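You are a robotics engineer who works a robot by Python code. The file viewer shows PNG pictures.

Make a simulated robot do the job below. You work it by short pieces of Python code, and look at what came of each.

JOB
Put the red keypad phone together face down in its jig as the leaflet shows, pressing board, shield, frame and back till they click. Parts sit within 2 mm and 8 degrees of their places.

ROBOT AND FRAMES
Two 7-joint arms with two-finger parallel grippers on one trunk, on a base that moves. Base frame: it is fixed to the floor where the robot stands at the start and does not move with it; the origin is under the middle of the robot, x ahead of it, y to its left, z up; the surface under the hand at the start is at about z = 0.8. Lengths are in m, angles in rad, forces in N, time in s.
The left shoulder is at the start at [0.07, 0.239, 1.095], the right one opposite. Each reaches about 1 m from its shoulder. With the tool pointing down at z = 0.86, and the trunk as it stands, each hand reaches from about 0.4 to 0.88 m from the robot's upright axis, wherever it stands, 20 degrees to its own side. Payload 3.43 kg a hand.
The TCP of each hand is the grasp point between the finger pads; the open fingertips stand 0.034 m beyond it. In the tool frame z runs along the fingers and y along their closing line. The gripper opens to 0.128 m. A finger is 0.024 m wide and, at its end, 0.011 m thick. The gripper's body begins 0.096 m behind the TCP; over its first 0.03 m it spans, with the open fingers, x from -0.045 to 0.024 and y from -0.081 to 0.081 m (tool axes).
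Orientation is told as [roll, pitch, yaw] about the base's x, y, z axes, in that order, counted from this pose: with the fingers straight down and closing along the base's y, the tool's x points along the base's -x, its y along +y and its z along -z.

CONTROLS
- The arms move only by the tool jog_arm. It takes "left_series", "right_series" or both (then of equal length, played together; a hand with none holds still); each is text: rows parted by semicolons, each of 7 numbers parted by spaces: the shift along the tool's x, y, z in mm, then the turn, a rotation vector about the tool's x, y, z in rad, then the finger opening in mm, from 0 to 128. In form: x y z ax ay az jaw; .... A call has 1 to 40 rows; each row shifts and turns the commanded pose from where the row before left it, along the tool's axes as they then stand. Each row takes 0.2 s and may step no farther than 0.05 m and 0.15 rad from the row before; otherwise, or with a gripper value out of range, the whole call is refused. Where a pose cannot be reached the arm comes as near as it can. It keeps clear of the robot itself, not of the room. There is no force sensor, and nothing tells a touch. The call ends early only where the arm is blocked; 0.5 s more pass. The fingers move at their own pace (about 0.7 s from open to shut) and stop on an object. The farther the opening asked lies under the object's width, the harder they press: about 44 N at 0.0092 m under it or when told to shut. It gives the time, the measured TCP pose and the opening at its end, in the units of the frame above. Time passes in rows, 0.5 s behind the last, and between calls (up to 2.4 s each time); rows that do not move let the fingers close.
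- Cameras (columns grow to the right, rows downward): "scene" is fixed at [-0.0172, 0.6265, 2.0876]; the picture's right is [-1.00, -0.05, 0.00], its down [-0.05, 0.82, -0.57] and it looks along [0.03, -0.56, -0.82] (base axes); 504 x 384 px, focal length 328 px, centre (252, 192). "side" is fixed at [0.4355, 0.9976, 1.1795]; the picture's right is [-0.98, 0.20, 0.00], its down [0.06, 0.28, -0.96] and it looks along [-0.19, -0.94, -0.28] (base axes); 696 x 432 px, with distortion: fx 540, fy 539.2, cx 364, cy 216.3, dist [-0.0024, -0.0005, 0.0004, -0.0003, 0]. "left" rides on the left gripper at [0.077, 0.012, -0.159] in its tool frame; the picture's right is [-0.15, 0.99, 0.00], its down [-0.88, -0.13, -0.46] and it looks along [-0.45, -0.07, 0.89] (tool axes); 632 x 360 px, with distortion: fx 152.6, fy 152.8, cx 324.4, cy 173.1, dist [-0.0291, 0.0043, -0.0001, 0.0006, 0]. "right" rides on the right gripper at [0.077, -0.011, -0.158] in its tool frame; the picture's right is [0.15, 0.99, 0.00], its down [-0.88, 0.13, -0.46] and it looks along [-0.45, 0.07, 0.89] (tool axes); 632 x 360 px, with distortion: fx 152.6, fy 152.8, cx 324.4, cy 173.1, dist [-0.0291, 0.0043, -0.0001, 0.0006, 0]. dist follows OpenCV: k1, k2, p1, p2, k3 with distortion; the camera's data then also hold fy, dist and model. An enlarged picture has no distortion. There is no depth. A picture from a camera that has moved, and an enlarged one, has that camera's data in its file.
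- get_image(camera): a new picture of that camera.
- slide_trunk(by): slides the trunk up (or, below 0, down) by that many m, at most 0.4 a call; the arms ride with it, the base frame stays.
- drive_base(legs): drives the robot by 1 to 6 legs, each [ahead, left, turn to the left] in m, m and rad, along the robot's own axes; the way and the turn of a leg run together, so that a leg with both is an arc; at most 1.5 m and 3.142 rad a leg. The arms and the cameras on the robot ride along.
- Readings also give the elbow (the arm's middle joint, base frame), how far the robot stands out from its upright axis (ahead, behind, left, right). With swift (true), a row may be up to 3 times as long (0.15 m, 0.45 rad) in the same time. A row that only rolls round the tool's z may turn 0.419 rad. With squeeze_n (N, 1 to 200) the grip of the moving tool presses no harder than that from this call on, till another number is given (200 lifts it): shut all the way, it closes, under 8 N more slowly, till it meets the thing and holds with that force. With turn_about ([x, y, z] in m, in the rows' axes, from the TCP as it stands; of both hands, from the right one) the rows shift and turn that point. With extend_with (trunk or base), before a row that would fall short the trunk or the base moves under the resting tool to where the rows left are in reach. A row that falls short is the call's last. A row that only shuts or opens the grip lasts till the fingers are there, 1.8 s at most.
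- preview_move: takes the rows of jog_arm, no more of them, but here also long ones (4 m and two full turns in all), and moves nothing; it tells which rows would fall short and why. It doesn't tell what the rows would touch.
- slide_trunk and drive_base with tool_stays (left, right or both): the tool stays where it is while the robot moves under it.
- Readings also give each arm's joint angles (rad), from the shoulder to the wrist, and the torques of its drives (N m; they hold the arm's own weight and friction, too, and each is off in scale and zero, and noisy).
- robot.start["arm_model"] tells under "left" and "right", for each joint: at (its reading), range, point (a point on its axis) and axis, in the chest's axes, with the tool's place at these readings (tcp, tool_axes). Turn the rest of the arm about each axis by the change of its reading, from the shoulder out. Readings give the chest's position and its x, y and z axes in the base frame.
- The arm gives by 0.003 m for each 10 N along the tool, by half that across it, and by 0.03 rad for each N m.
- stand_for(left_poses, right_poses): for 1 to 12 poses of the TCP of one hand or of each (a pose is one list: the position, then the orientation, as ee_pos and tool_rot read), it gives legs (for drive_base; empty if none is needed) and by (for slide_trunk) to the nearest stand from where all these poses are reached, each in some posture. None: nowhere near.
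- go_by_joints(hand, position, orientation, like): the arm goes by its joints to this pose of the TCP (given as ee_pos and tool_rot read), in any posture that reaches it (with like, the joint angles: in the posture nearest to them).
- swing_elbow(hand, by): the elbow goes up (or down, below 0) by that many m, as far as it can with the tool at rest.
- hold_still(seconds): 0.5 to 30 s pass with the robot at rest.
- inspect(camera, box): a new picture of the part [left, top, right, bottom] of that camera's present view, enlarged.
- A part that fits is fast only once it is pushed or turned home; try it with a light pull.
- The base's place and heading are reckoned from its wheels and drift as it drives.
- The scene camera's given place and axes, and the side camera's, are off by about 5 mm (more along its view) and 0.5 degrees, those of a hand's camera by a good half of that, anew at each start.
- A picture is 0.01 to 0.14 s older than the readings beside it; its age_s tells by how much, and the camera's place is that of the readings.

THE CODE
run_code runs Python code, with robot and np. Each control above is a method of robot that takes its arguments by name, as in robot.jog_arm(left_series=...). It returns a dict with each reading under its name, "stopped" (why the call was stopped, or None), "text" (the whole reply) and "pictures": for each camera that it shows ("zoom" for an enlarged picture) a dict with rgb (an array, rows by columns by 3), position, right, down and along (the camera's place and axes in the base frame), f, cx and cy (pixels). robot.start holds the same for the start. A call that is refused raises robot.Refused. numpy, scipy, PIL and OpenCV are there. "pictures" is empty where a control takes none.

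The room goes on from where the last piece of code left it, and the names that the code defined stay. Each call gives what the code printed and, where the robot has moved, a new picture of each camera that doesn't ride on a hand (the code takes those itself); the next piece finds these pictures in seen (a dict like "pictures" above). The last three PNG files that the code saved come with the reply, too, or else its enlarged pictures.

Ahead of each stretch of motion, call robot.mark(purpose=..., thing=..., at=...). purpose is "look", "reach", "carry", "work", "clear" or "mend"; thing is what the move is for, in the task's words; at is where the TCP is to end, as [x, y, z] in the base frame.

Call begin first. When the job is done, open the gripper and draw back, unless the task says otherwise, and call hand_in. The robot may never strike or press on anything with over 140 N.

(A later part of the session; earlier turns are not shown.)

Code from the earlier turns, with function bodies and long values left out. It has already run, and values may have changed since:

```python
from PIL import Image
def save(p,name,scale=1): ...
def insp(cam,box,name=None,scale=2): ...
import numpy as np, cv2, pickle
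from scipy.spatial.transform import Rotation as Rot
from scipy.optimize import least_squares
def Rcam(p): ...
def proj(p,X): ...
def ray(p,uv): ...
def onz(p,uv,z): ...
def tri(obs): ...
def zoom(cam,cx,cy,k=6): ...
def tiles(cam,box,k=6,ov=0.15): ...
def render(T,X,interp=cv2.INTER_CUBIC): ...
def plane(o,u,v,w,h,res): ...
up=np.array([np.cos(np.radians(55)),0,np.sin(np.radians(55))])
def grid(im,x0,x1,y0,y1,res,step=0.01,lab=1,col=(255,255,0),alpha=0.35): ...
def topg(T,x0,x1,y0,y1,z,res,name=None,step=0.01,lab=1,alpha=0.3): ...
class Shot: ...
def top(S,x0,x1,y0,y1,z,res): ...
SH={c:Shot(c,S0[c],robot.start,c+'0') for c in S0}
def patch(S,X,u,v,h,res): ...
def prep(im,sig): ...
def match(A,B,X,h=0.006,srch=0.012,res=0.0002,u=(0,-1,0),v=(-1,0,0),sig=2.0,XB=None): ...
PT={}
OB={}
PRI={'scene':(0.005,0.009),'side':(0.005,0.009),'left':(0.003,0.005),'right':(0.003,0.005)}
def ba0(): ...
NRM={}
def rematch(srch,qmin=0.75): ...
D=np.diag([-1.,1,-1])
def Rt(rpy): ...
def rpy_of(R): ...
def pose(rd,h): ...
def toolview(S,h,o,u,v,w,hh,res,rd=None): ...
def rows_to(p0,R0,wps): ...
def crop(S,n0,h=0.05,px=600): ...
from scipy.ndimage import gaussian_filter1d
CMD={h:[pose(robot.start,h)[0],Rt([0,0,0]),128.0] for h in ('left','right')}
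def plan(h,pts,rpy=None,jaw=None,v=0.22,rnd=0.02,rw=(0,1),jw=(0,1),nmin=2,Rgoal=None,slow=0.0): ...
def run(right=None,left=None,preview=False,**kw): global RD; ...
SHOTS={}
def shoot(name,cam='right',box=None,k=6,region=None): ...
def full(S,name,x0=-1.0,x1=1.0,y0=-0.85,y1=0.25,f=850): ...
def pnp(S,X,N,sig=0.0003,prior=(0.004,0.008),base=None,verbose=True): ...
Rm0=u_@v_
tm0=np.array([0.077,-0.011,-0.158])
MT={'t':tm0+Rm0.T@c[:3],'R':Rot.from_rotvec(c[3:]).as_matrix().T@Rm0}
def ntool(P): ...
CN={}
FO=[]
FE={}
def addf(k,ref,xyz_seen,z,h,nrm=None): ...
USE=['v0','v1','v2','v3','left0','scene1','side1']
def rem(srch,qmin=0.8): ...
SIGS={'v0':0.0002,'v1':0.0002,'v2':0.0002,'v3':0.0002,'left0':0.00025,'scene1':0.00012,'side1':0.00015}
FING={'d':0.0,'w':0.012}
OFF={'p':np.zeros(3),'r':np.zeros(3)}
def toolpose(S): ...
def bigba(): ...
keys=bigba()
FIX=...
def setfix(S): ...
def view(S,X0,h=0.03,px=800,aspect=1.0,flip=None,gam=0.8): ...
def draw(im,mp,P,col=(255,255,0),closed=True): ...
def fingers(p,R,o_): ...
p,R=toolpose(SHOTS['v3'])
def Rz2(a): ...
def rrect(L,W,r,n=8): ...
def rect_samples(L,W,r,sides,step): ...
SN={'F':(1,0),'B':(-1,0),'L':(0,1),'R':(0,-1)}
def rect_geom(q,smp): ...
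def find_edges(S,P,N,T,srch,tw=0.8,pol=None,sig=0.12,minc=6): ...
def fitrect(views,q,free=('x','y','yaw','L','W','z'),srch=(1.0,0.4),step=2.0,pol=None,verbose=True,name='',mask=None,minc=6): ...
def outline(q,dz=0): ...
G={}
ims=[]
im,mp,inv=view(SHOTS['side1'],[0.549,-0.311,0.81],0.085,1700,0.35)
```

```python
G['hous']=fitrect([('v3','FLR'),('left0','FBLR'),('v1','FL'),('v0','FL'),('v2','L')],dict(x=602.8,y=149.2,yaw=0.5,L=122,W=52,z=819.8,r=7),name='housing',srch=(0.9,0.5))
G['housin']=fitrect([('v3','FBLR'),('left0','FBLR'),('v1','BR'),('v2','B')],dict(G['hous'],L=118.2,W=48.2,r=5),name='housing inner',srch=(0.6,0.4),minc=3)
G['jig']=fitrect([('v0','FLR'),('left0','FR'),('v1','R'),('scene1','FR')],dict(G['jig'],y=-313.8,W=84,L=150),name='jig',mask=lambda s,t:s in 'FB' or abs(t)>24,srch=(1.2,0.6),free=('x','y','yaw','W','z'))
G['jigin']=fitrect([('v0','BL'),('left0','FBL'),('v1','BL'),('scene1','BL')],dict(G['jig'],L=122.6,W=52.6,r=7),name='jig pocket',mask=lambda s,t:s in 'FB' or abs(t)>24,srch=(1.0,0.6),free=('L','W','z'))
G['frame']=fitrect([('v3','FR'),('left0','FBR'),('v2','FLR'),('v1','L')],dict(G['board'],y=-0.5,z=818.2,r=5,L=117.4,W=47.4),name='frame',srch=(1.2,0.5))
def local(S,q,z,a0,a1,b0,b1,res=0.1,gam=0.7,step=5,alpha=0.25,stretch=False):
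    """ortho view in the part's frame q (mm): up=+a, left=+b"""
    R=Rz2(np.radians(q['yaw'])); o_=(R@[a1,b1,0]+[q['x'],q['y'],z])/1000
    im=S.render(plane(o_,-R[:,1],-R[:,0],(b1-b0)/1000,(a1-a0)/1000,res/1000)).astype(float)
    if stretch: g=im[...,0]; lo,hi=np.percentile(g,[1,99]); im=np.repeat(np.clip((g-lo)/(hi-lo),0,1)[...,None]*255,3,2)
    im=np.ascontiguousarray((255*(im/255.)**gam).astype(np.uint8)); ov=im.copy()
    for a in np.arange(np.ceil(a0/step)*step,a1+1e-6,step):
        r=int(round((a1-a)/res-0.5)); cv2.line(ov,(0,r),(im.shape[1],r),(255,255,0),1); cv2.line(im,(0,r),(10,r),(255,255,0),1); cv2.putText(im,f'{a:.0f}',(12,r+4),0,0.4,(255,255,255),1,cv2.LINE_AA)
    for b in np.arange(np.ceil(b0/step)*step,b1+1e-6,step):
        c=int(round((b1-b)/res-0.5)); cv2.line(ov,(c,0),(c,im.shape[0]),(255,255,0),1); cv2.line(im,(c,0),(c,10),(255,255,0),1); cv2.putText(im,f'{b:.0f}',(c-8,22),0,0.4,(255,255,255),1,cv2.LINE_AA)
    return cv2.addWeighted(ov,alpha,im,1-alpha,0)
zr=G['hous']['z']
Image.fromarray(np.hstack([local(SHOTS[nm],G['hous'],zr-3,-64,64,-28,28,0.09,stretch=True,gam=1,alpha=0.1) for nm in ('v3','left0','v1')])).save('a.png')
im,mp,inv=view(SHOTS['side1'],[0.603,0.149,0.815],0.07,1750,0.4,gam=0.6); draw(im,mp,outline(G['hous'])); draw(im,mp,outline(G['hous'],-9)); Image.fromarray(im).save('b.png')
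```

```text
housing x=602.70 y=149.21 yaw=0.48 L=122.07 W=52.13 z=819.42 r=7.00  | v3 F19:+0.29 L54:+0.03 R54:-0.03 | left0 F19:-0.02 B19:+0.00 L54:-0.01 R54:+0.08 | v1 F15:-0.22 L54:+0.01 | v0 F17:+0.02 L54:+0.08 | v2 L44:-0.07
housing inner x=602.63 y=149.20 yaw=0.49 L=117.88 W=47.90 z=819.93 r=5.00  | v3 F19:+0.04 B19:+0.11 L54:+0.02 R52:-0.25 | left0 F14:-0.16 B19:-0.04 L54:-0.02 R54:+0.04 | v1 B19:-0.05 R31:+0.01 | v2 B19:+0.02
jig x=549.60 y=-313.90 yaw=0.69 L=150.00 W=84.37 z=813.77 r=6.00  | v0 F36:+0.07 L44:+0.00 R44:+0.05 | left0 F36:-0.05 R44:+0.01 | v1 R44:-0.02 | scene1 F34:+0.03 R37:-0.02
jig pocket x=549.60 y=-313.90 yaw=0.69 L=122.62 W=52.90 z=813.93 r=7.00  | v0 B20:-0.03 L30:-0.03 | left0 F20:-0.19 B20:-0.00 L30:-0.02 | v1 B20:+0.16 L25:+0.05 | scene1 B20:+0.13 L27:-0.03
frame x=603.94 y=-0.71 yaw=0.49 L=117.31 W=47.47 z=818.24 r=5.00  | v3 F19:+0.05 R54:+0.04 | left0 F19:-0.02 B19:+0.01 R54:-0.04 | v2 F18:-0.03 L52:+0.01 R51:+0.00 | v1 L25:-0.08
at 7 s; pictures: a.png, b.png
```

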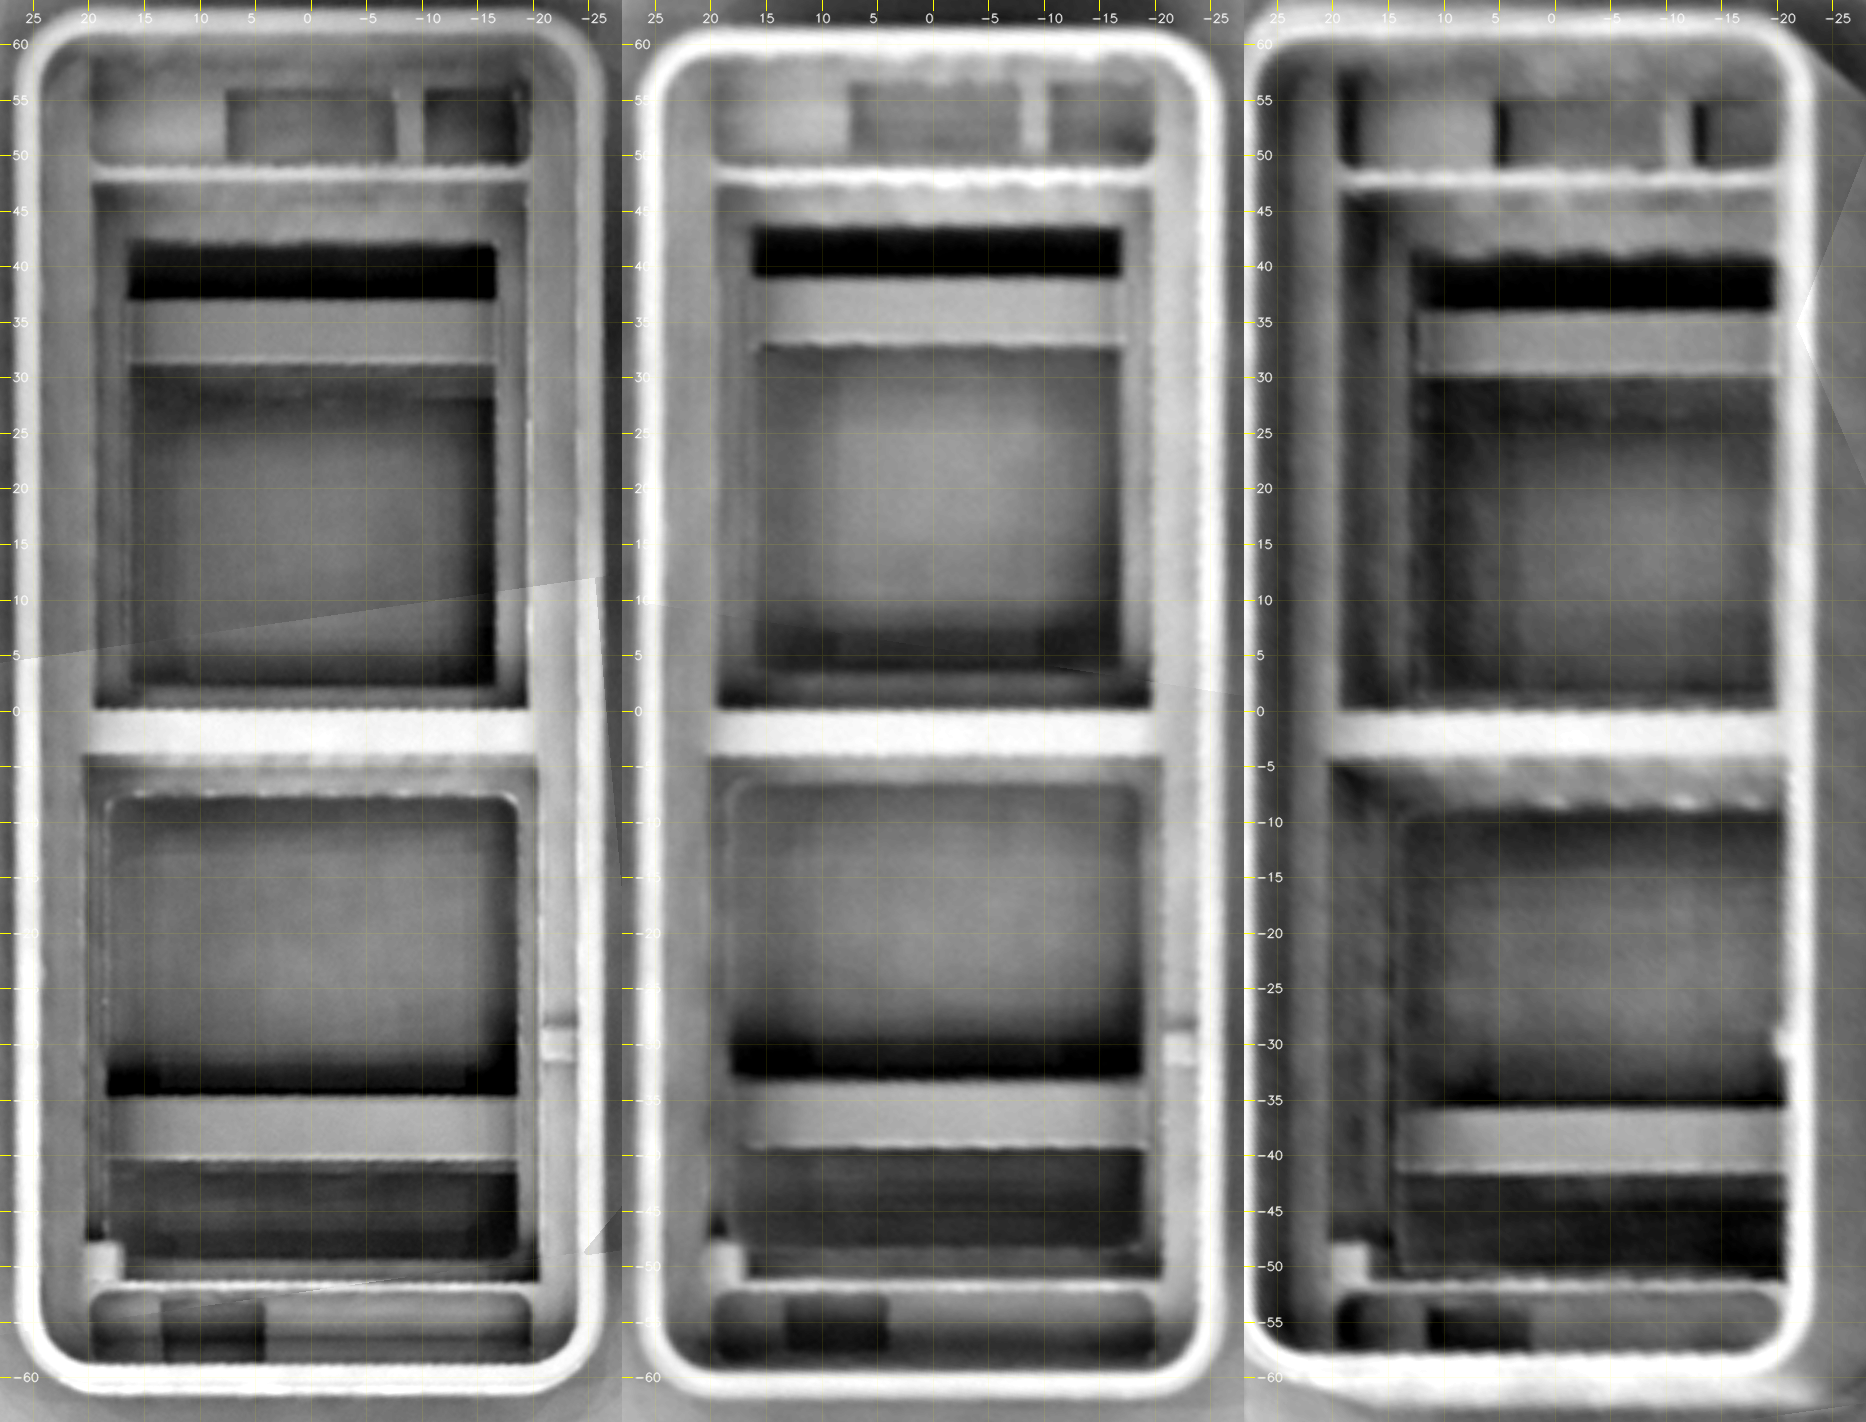

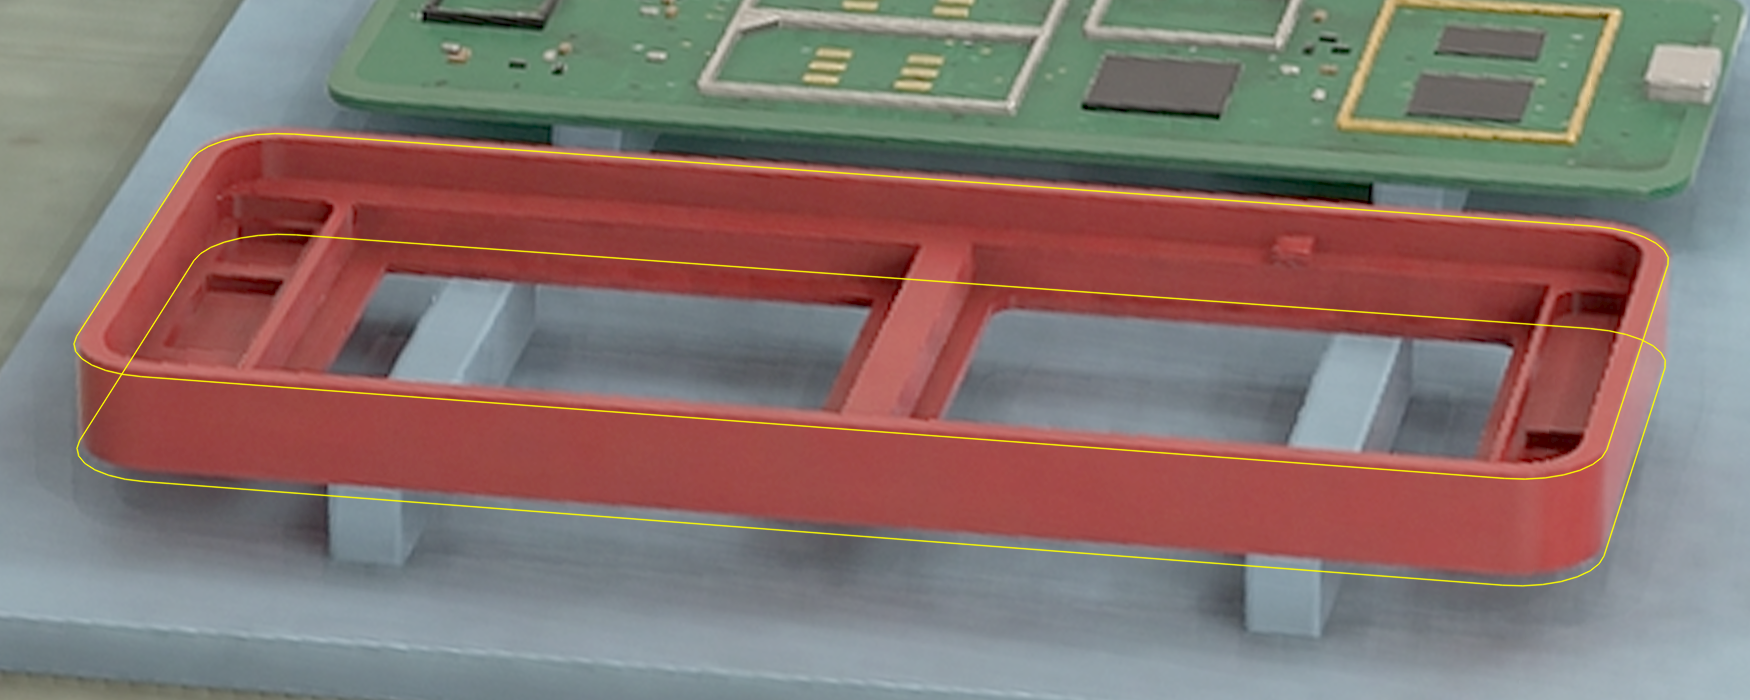

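```python
G['hous'].update(x=602.70,y=149.2,z=819.7,L=122,W=52,yaw=0.49)
def sub(q,a,b,z,L,W,r=0.3):
    c=Rz2(np.radians(q['yaw']))@[a,b,0]; return dict(x=q['x']+c[0],y=q['y']+c[1],yaw=q['yaw'],z=z,L=L,W=W,r=r)
def rel(q,p):
    c=Rz2(np.radians(q['yaw'])).T@[p['x']-q['x'],p['y']-q['y'],0]; return np.round([c[0],c[1],p['z']-q['z'],p['yaw']-q['yaw'],p['L'],p['W']],2)
H=G['hous']
p1=fitrect([('v3','BLR'),('left0','FBLR'),('v1','BR'),('v2','B')],sub(H,23.7,0,816.5,47.2,39.2,1),free=('x','y','L','W','z'),pol=(1,0,0),srch=(0.6,0.4),minc=3,name='lens pocket'); print(rel(H,p1))
p2=fitrect([('v3','FBLR'),('left0','FBLR'),('v1','FB'),('v2','B')],sub(H,-27.6,0,816.5,47.2,41.2,4),free=('x','y','L','W','z'),pol=(1,0,0),srch=(0.6,0.4),minc=3,name='key pocket'); print(rel(H,p2))
p3=fitrect([('v3','FLR'),('left0','FBLR'),('v1','F'),('v0','F')],sub(H,53.3,0,814.2,6.8,15.6,0.3),free=('x','y','L','W','z'),pol=(1,0,0),srch=(0.7,0.4),minc=2,name='ear pocket',step=1.2); print(rel(H,p3))
p4=fitrect([('v3','FLR'),('left0','FBL'),('v1','F')],sub(H,53.3,-14.4,p3['z'],6.8,8.3,0.3),free=('x','y','L','W'),pol=(1,0,0),srch=(0.7,0.4),minc=2,name='torch pocket',step=1.2); print(rel(H,p4))
p5=fitrect([('v3','FLR'),('left0','FBLR'),('v1','FR'),('v2','F')],sub(H,-55.3,8.7,p3['z'],5.6,9.0,0.3),free=('x','y','L','W','z'),pol=(1,0,0),srch=(0.7,0.4),minc=2,name='mic pocket',step=1.2); print(rel(H,p5))
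Image.fromarray(np.vstack([np.hstack([local(SHOTS[nm],H,814.3,a0,a0+18,-25,25,0.055,stretch=True,gam=1,alpha=0.15,step=2) for nm in ('v3','left0')]) for a0 in (45,-63)])).save('a.png')
ims=[]
for X0 in ([0.4397,0.1478,0.812],[0.4399,0.102,0.812],[0.4402,0.056,0.812],[0.4406,0.010,0.812]):
    im,mp,inv=view(SHOTS['side1'],X0,0.011,440,1.0); ims.append(im)
ims2=[]
for X0 in ([0.4397,0.1478,0.812],[0.4399,0.102,0.812],[0.4402,0.056,0.812],[0.4406,0.010,0.812]):
    ims2.append(local(SHOTS['v2'],dict(x=X0[0]*1000,y=X0[1]*1000,yaw=0.5),814.4,-11,11,-11,11,0.05,step=2,alpha=0.15))
Image.fromarray(np.vstack([np.hstack(ims),np.hstack(ims2)])).save('b.png')
im,mp,inv=view(SHOTS['side1'],[0.496,0.11,0.812],0.035,1400,0.7); Image.fromarray(im).save('c.png')
```

```text
lens pocket x=626.45 y=149.36 yaw=0.49 z=816.23 L=47.29 W=38.88 r=1.00  | v3 B19:-0.07 L23:+0.03 R23:-0.03 | left0 F19:+0.00 B19:+0.04 L23:-0.06 R18:+0.29 | v1 B19:+0.01 R22:+0.05 | v2 B15:+0.02
[23.75 -0.04 -3.47  0.   47.29 38.88]
key pocket x=575.10 y=148.87 yaw=0.49 z=816.21 L=47.32 W=40.86 r=4.00  | v3 F17:+0.18 B17:+0.03 L20:+0.02 R20:-0.04 | left0 F17:-0.03 B17:-0.04 L19:-0.06 R20:+0.22 | v1 F17:-0.02 B17:-0.09 | v2 B17:+0.04
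[-27.61  -0.09  -3.49   0.    47.32  40.86]
ear pocket x=656.22 y=149.68 yaw=0.49 z=813.87 L=6.92 W=15.55 r=0.30  | v3 F1:+0.36 L5:+0.01 R5:-0.04 | left0 F12:-0.02 L5:-0.04 R5:+0.04 | v1 F10:-0.04 | v0 F8:+0.15
[53.52  0.02 -5.83  0.    6.92 15.55]
torch pocket x=655.91 y=135.22 yaw=0.49 z=813.87 L=7.79 W=8.44 r=0.30  | v3 L6:+0.03 R6:+0.00 | left0 F7:-0.05 B7:+0.00 L6:-0.09 | v1 F5:+0.02
[ 53.09 -14.43  -5.83   0.     7.79   8.44]
mic pocket x=547.25 y=157.68 yaw=0.49 z=813.72 L=5.43 W=9.40 r=0.30  | v3 F3:+0.03 L4:+0.08 R4:+0.02 | left0 F7:+0.03 B6:+0.05 L4:-0.05 R4:+0.02 | v1 F2:-0.12 R4:-0.28 | v2 F5:-0.10
[-55.38   8.95  -5.98   0.     5.43   9.4 ]
at 7 s; pictures: a.png, b.png, c.png
```

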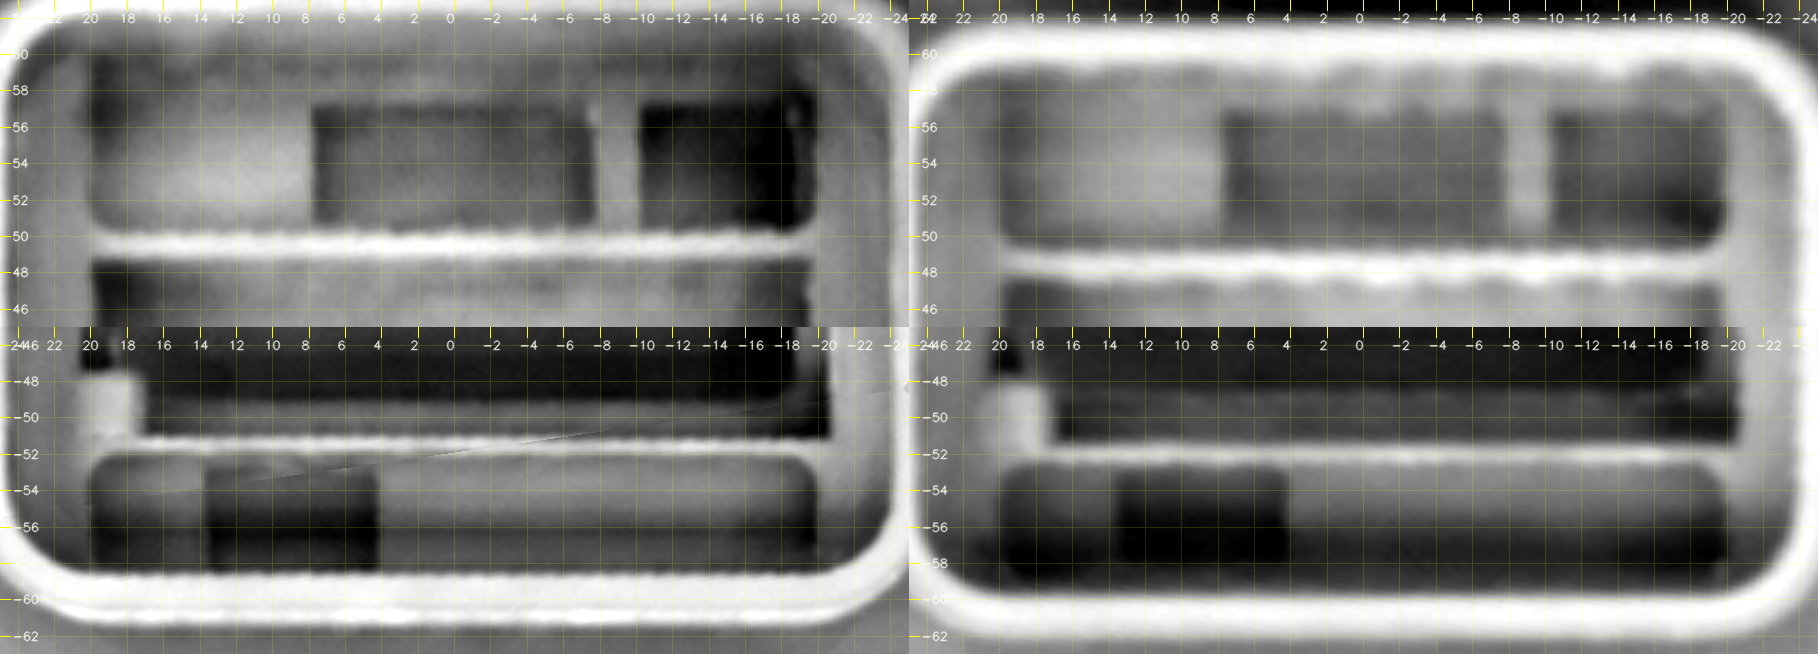

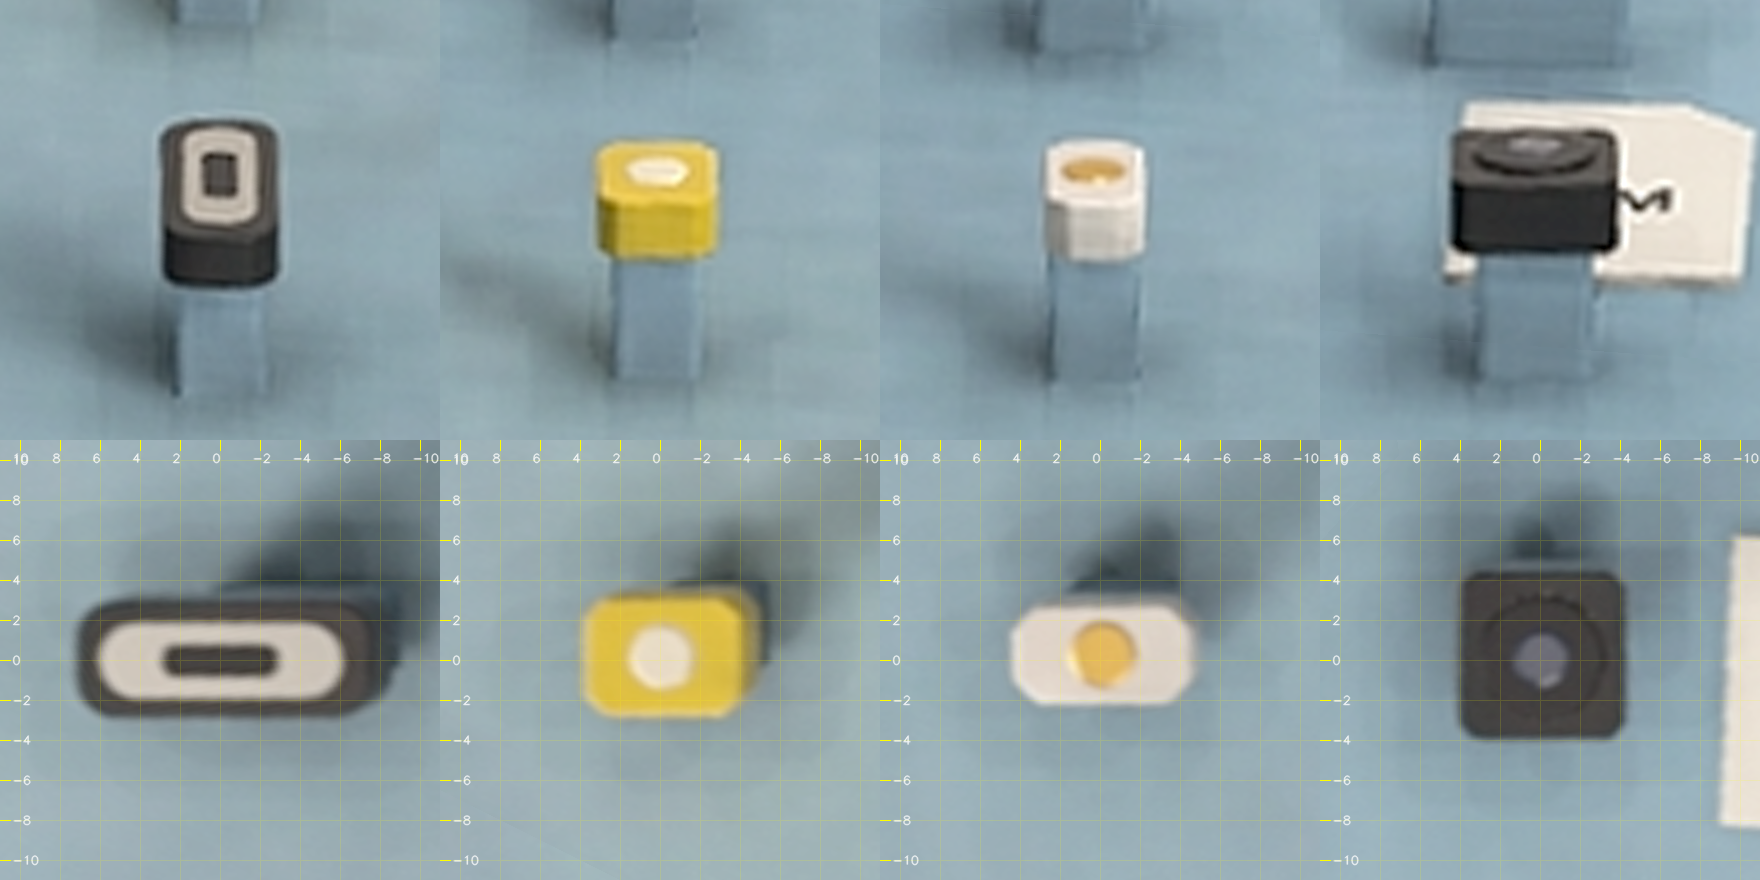

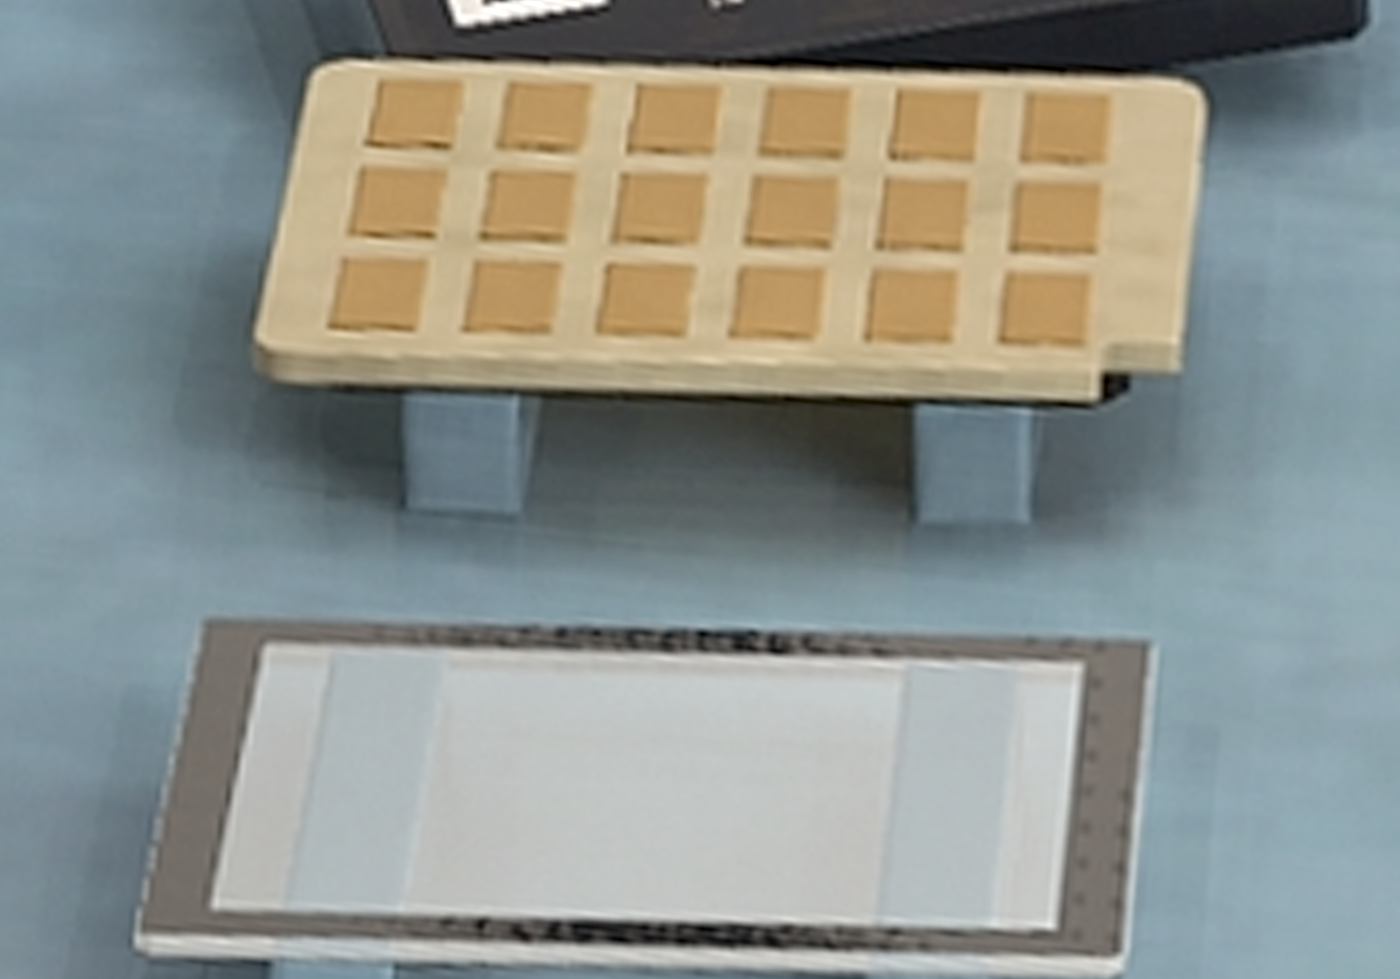

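```python
ERR={'p':np.zeros(3),'r':np.zeros(3)}
def seterr(S):
    p,R=toolpose(S); ERR['p']=p-S.cmd[0]; ERR['r']=Rot.from_matrix(R@S.cmd[1].T).as_rotvec()
    print(S.name,'tool',np.round(p*1000,2),'rpy deg',np.round(np.degrees(rpy_of(R)),2),'err',np.round(ERR['p']*1000,2),np.round(ERR['r']*1000,1))
def setcam(S,p,R): S.t=p+R@MT['t']; S.R=MT['R']@R.T
GONE=set()
def register(S,first=0.004,qmin=0.8):
    setcam(S,S.cmd[0]+ERR['p'],Rot.from_rotvec(ERR['r']).as_matrix()@S.cmd[1]); base=(S.R.copy(),S.t.copy())
    for srch in (first,0.001):
        X=[];N=[];K=[]
        for k,e in FE.items():
            if k in GONE or (srch>0.002 and e['h']<0.003): continue
            if (e['X']-S.t)@S.R[2]<0.05 or S.render(e['X'][None,None]).sum()==0: continue
            Y,q=match(SHOTS[e['ref']],S,e['X'],e['h'],srch,0.0002 if (srch>0.002 or e['h']>0.007) else 0.000125,e['u'],e['v'],sig=2)
            if Y is not None and q>qmin: X.append(e['X']); N.append(S.n(Y)); K.append(k)
        er=pnp(S,X,N,0.0003,base=base,verbose=False)
    print(S.name,'n',len(K),'median %.3f'%np.median(er),'bad',[k for k,x in zip(K,er) if x>0.3]); S.K=K
    seterr(S)
def tocmd(p_mm,yaw,Rtrue=None):
    R=Rt([0,0,np.radians(yaw)]) if Rtrue is None else Rtrue
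    return np.asarray(p_mm,float)/1000-ERR['p'],Rot.from_rotvec(-ERR['r']).as_matrix()@R
def grip_row(w,j): return [(w[-1][0],w[-1][1],j)]
def here(): return [tuple(CMD['right'])]
seterr(SHOTS['v3'])
p,R=tocmd([602.7,149.2,846.5],0.49)
w=plan('right',[p+[0,0,0.015],p],Rgoal=R,v=0.08,rnd=0.006,rw=(0,0.7),jaw=62)
r=run(right=w+grip_row(w,62)+grip_row(w,0),squeeze_n=12)
S=shoot('h_grip',box=[170,30,420,215]); register(S); full(S,'a.png',-0.8,0.8,-0.9,0.3)
```

```text
v3 tool [599.95 149.89 886.84] rpy deg [-0.3   0.09 -0.02] err [-2.05  0.89  1.84] [-5.3  1.6 -0.4]
t=9.3 n=6 cmd [604.75 148.31 844.66] read-cmd [-2.75  1.39 -0.06] rot [-5.2 -1.4  0.1] open 51.0 stopped None
h_grip n 21 median 0.083 bad []
h_grip tool [603.31 148.78 845.45] rpy deg [ 0.13 -0.31  0.51] err [-1.44  0.47  0.79] [-2.9 -3.8  0. ]
at 9 s; pictures: scene, side, a.png
```

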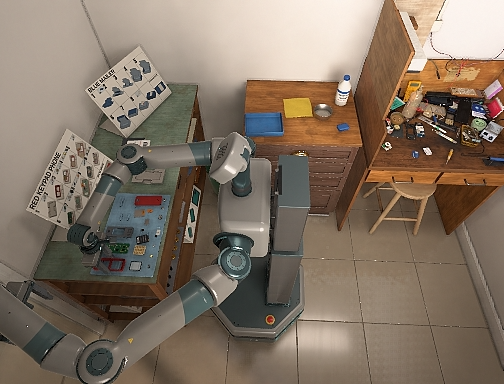

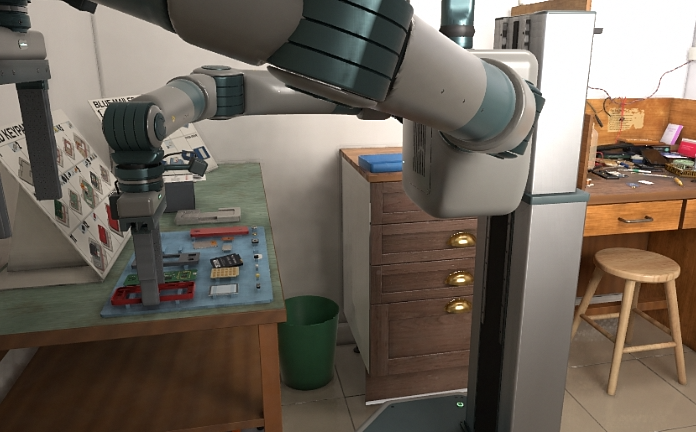

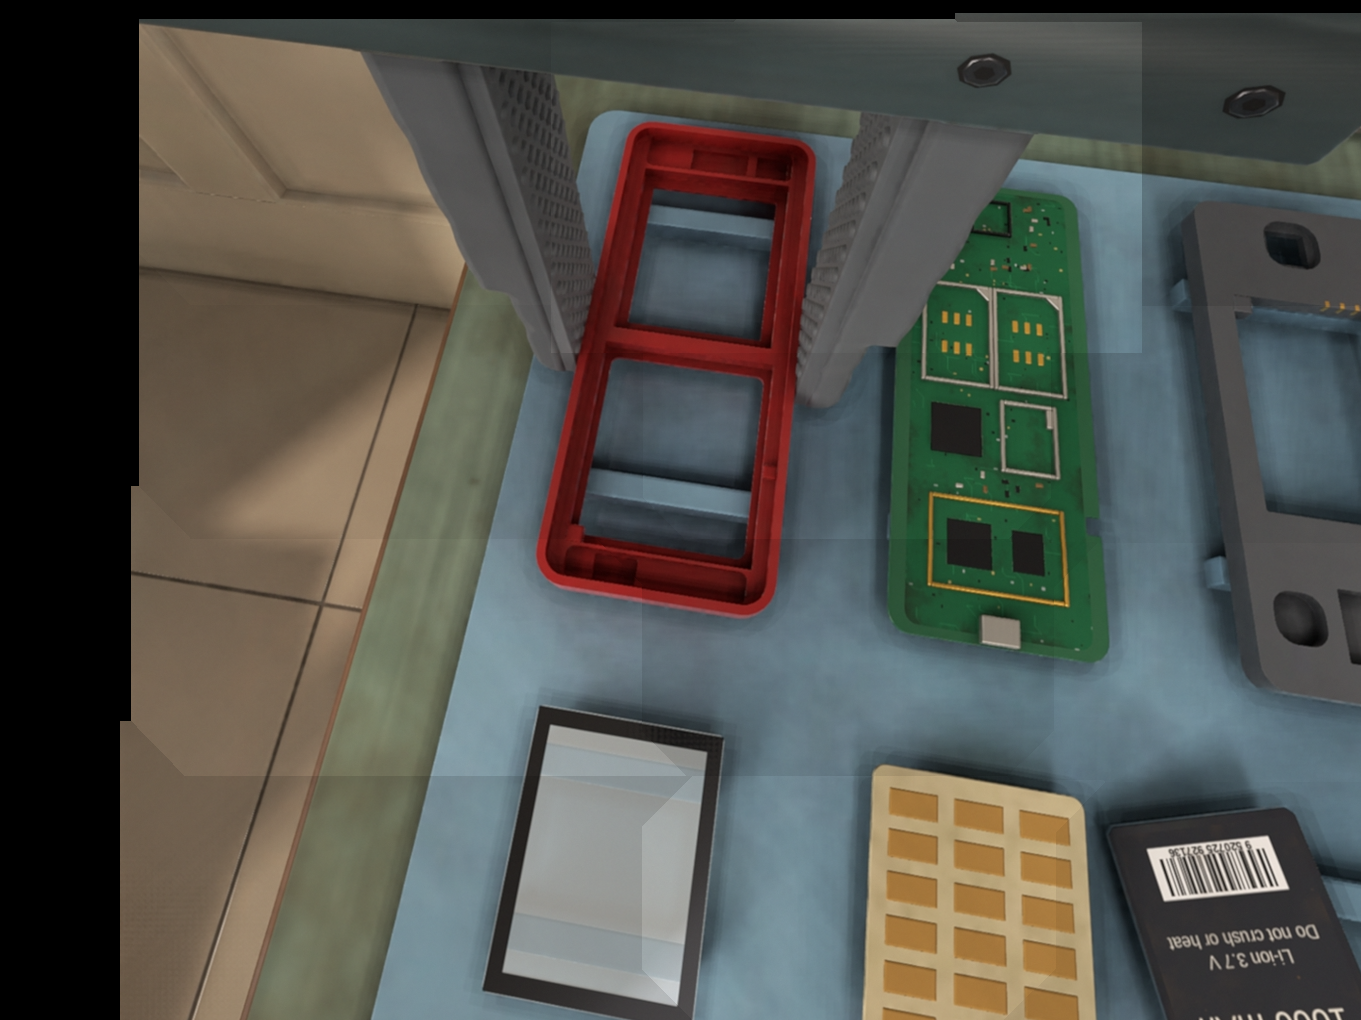

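```python
def qpose(q): return np.array([q['x'],q['y'],q['z']])/1000,Rz2(np.radians(q['yaw']))@Rot.from_euler('xy',[q.get('rx',0),q.get('ry',0)],degrees=True).as_matrix()
def toq(q,c,Rp):
    e=Rot.from_matrix(Rp).as_euler('xyz',degrees=True); return dict(q,x=c[0]*1000,y=c[1]*1000,z=c[2]*1000,rx=e[0],ry=e[1],yaw=e[2])
HELD={}
def sethold(S,q):
    p,R=toolpose(S); c,Rp=qpose(q); HELD.update(c=R.T@(c-p),R=R.T@Rp,q=dict(q))
    print('in hand',np.round(HELD['c']*1000,2),np.round(Rot.from_matrix(D@HELD['R']).as_euler('xyz',degrees=True),2))
def heldq(S):
    p,R=toolpose(S); return toq(HELD['q'],p+R@HELD['c'],R@HELD['R'])
def place_cmd(x,y,z,yaw,rx=0,ry=0):
    c,Rp=qpose(dict(x=x,y=y,z=z,yaw=yaw,rx=rx,ry=ry)); R=Rp@HELD['R'].T
    return tocmd((c-R@HELD['c'])*1000,0,R)
S=SHOTS['h_grip']
q=fitrect([(S,'FBLR')],G['hous'],free=('x','y','yaw'),srch=(1.0,0.5),pol=(-1,1,1),name='held')
q2=fitrect([(S,'FBLR')],q,free=('x','y','yaw','z','ry','rx'),srch=(0.5,),pol=(-1,1,1),name='held free')
sethold(S,q)
J=dict(G['jig'])
robot.mark(purpose='carry',thing='front housing',at=[0.5496,-0.3139,0.845])
ERR['p']=np.array([-1.3,0.7,1.0])/1000; ERR['r']=np.array([-1,-1,0])/1000
p,R=place_cmd(J['x'],J['y'],819.7+7,J['yaw']); p0=CMD['right'][0]
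w=plan('right',[[p0[0],p0[1],0.885],[p[0],p[1],0.885],p],Rgoal=R,rnd=0.018,rw=(0.1,0.8),slow=0.3)
r=run(right=w)
S=shoot('h_hov',box=[150,10,480,215]); register(S); full(S,'a.png',-1.1,1.1,-1.1,0.3,750)
```

```text
held x=602.76 y=148.71 yaw=0.38 L=122.00 W=52.00 z=819.70 r=7.00  | h_grip F19:+0.01 B19:+0.02 L53:-0.00 R53:+0.00
held free x=602.75 y=148.72 yaw=0.38 L=122.00 W=52.00 z=819.73 r=7.00 ry=0.02 rx=-0.12  | h_grip F19:-0.00 B19:+0.02 L53:-0.00 R53:+0.00
in hand [ 0.69 -0.12 25.74] [-0.13  0.31 -0.13]
t=13.5 n=16 cmd [ 551.45 -314.53  851.45] read-cmd [-1.65 -0.07  2.95] rot [ 1.7 -2.6  2.6] open 51.0 stopped None
h_hov n 10 median 0.088 bad []
h_hov tool [ 549.29 -314.66  854.25] rpy deg [ 0.36 -0.4   1.03] err [-2.17 -0.13  2.81] [ 3.  -2.6  3.6]
at 14 s; pictures: scene, side, a.png
```

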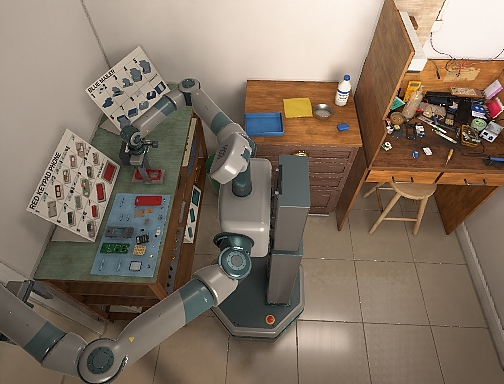

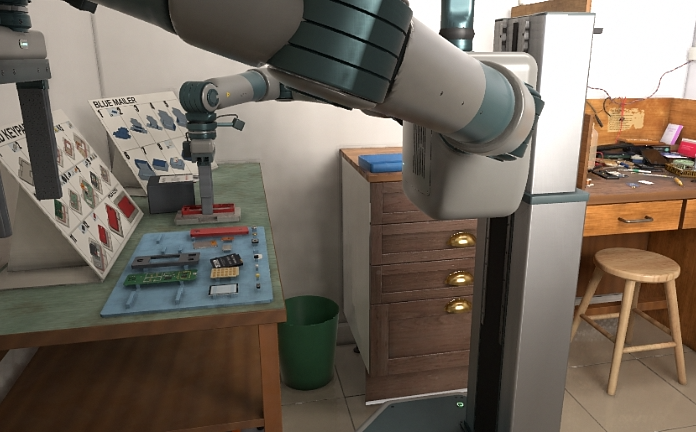

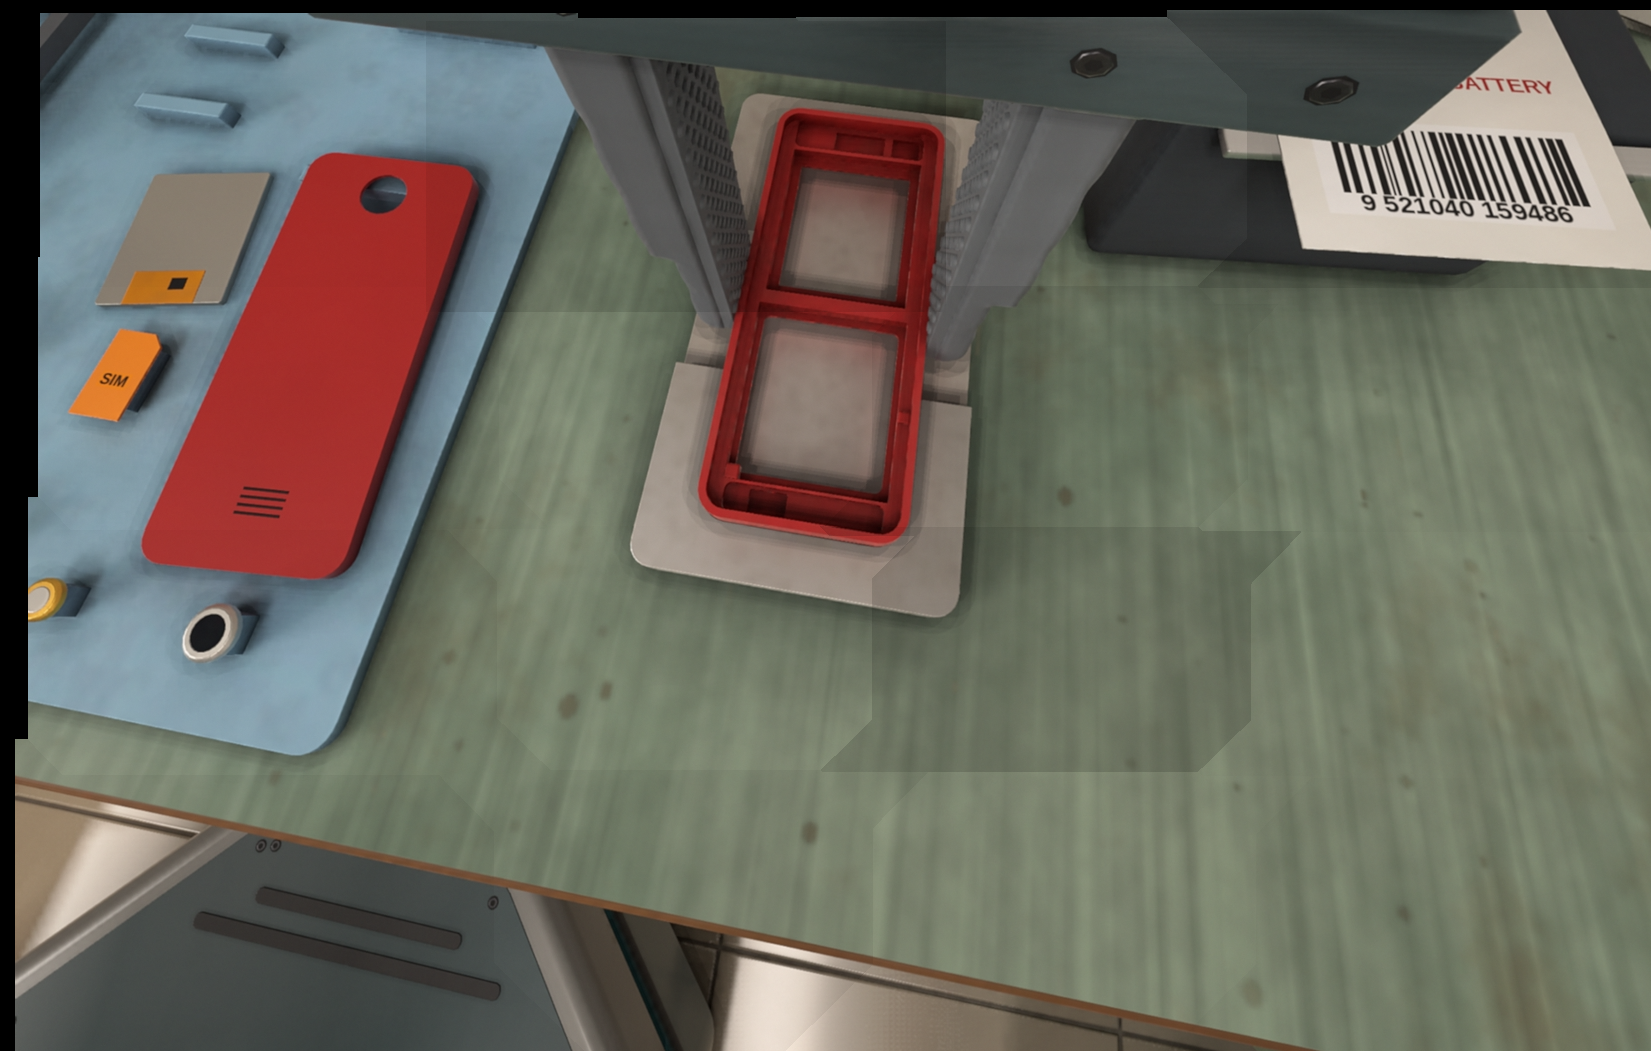

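```python
S=SHOTS['h_hov']
def add_table(S,x0,x1,y0,y1,excl,pre,nmax=25,z=0.79962):
    res=0.0002; im=top(S,x0,x1,y0,y1,z,res); g=prep(im,3).mean(2).astype(np.float32)
    m=((im[...,1].astype(int)-im[...,2]>8)&(im[...,1].astype(int)-im[...,0]>-6)&(im[...,1]>50)).astype(np.uint8); m=cv2.erode(m,np.ones((71,71),np.uint8),borderValue=0)
    for a0,a1,b0,b1 in excl: m[max(0,int((x1-a1)/res)):int((x1-a0)/res),max(0,int((y1-b1)/res)):int((y1-b0)/res)]=0
    c=cv2.goodFeaturesToTrack(g,nmax,0.01,60,mask=m,blockSize=21)
    for i,(u,v) in enumerate(c[:,0]):
        X=np.array([x1-v*res,y1-u*res,z])
        if min(np.linalg.norm(X-e['X']) for e in FE.values())<0.006: continue
        FE[f'{pre}{i}']={'X':X,'ref':S.name,'h':0.005,'u':(0,-1,0),'v':(-1,0,0),'ob':{}}; cv2.circle(im,(int(u),int(v)),20,(255,255,0),1)
    return im
im=add_table(S,0.41,0.62,-0.52,-0.21,[(0.465,0.64,-0.365,-0.262)],'u',30); Image.fromarray(im[::2,::2]).save('a.png')
msk=lambda s,t:s in 'FB' or abs(t)>24
jq=fitrect([(S,'FBLR')],J,free=('x','y','yaw','L','W'),mask=lambda s,t:s in 'FB' or (t>24 if s=='L' else t<-24),srch=(0.8,0.4),name='jig',pol=(-1,0,-1))
q=fitrect([(S,'FBLR')],heldq(S),free=('x','y','yaw'),srch=(0.8,0.4),pol=(-1,1,1),name='held'); print({k:round(v,2) for k,v in heldq(S).items()})
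q2=fitrect([(S,'FBLR')],q,free=('x','y','yaw','z','ry','rx'),srch=(0.5,),pol=(-1,1,1),name='held free')
im,mp,inv=view(S,[0.549,-0.3139,0.814],0.055,900,1.5); draw(im,mp,outline(J)); draw(im,mp,outline(q),(0,255,255)); Image.fromarray(im).save('b.png')
```

```text
jig x=549.53 y=-313.98 yaw=0.65 L=149.95 W=83.94 z=813.77 r=6.00  | h_hov F36:-0.00 B36:+0.00 L22:+0.00 R22:+0.00
held x=548.82 y=-314.58 yaw=0.91 L=122.00 W=52.00 z=828.50 r=7.00 rx=0.23 ry=-0.09  | h_hov F19:+0.03 B19:+0.02 L53:+0.01 R53:+0.01
{'x': np.float64(548.77), 'y': np.float64(-314.63), 'yaw': np.float64(0.9), 'L': 122, 'W': 52, 'z': np.float64(828.5), 'r': 7, 'rx': np.float64(0.23), 'ry': np.float64(-0.09)}
held free x=548.79 y=-314.58 yaw=0.91 L=122.00 W=52.00 z=828.59 r=7.00 rx=0.07 ry=-0.09  | h_hov F19:-0.00 B19:+0.00 L54:+0.01 R54:-0.00
at 14 s; pictures: a.png, b.png
```

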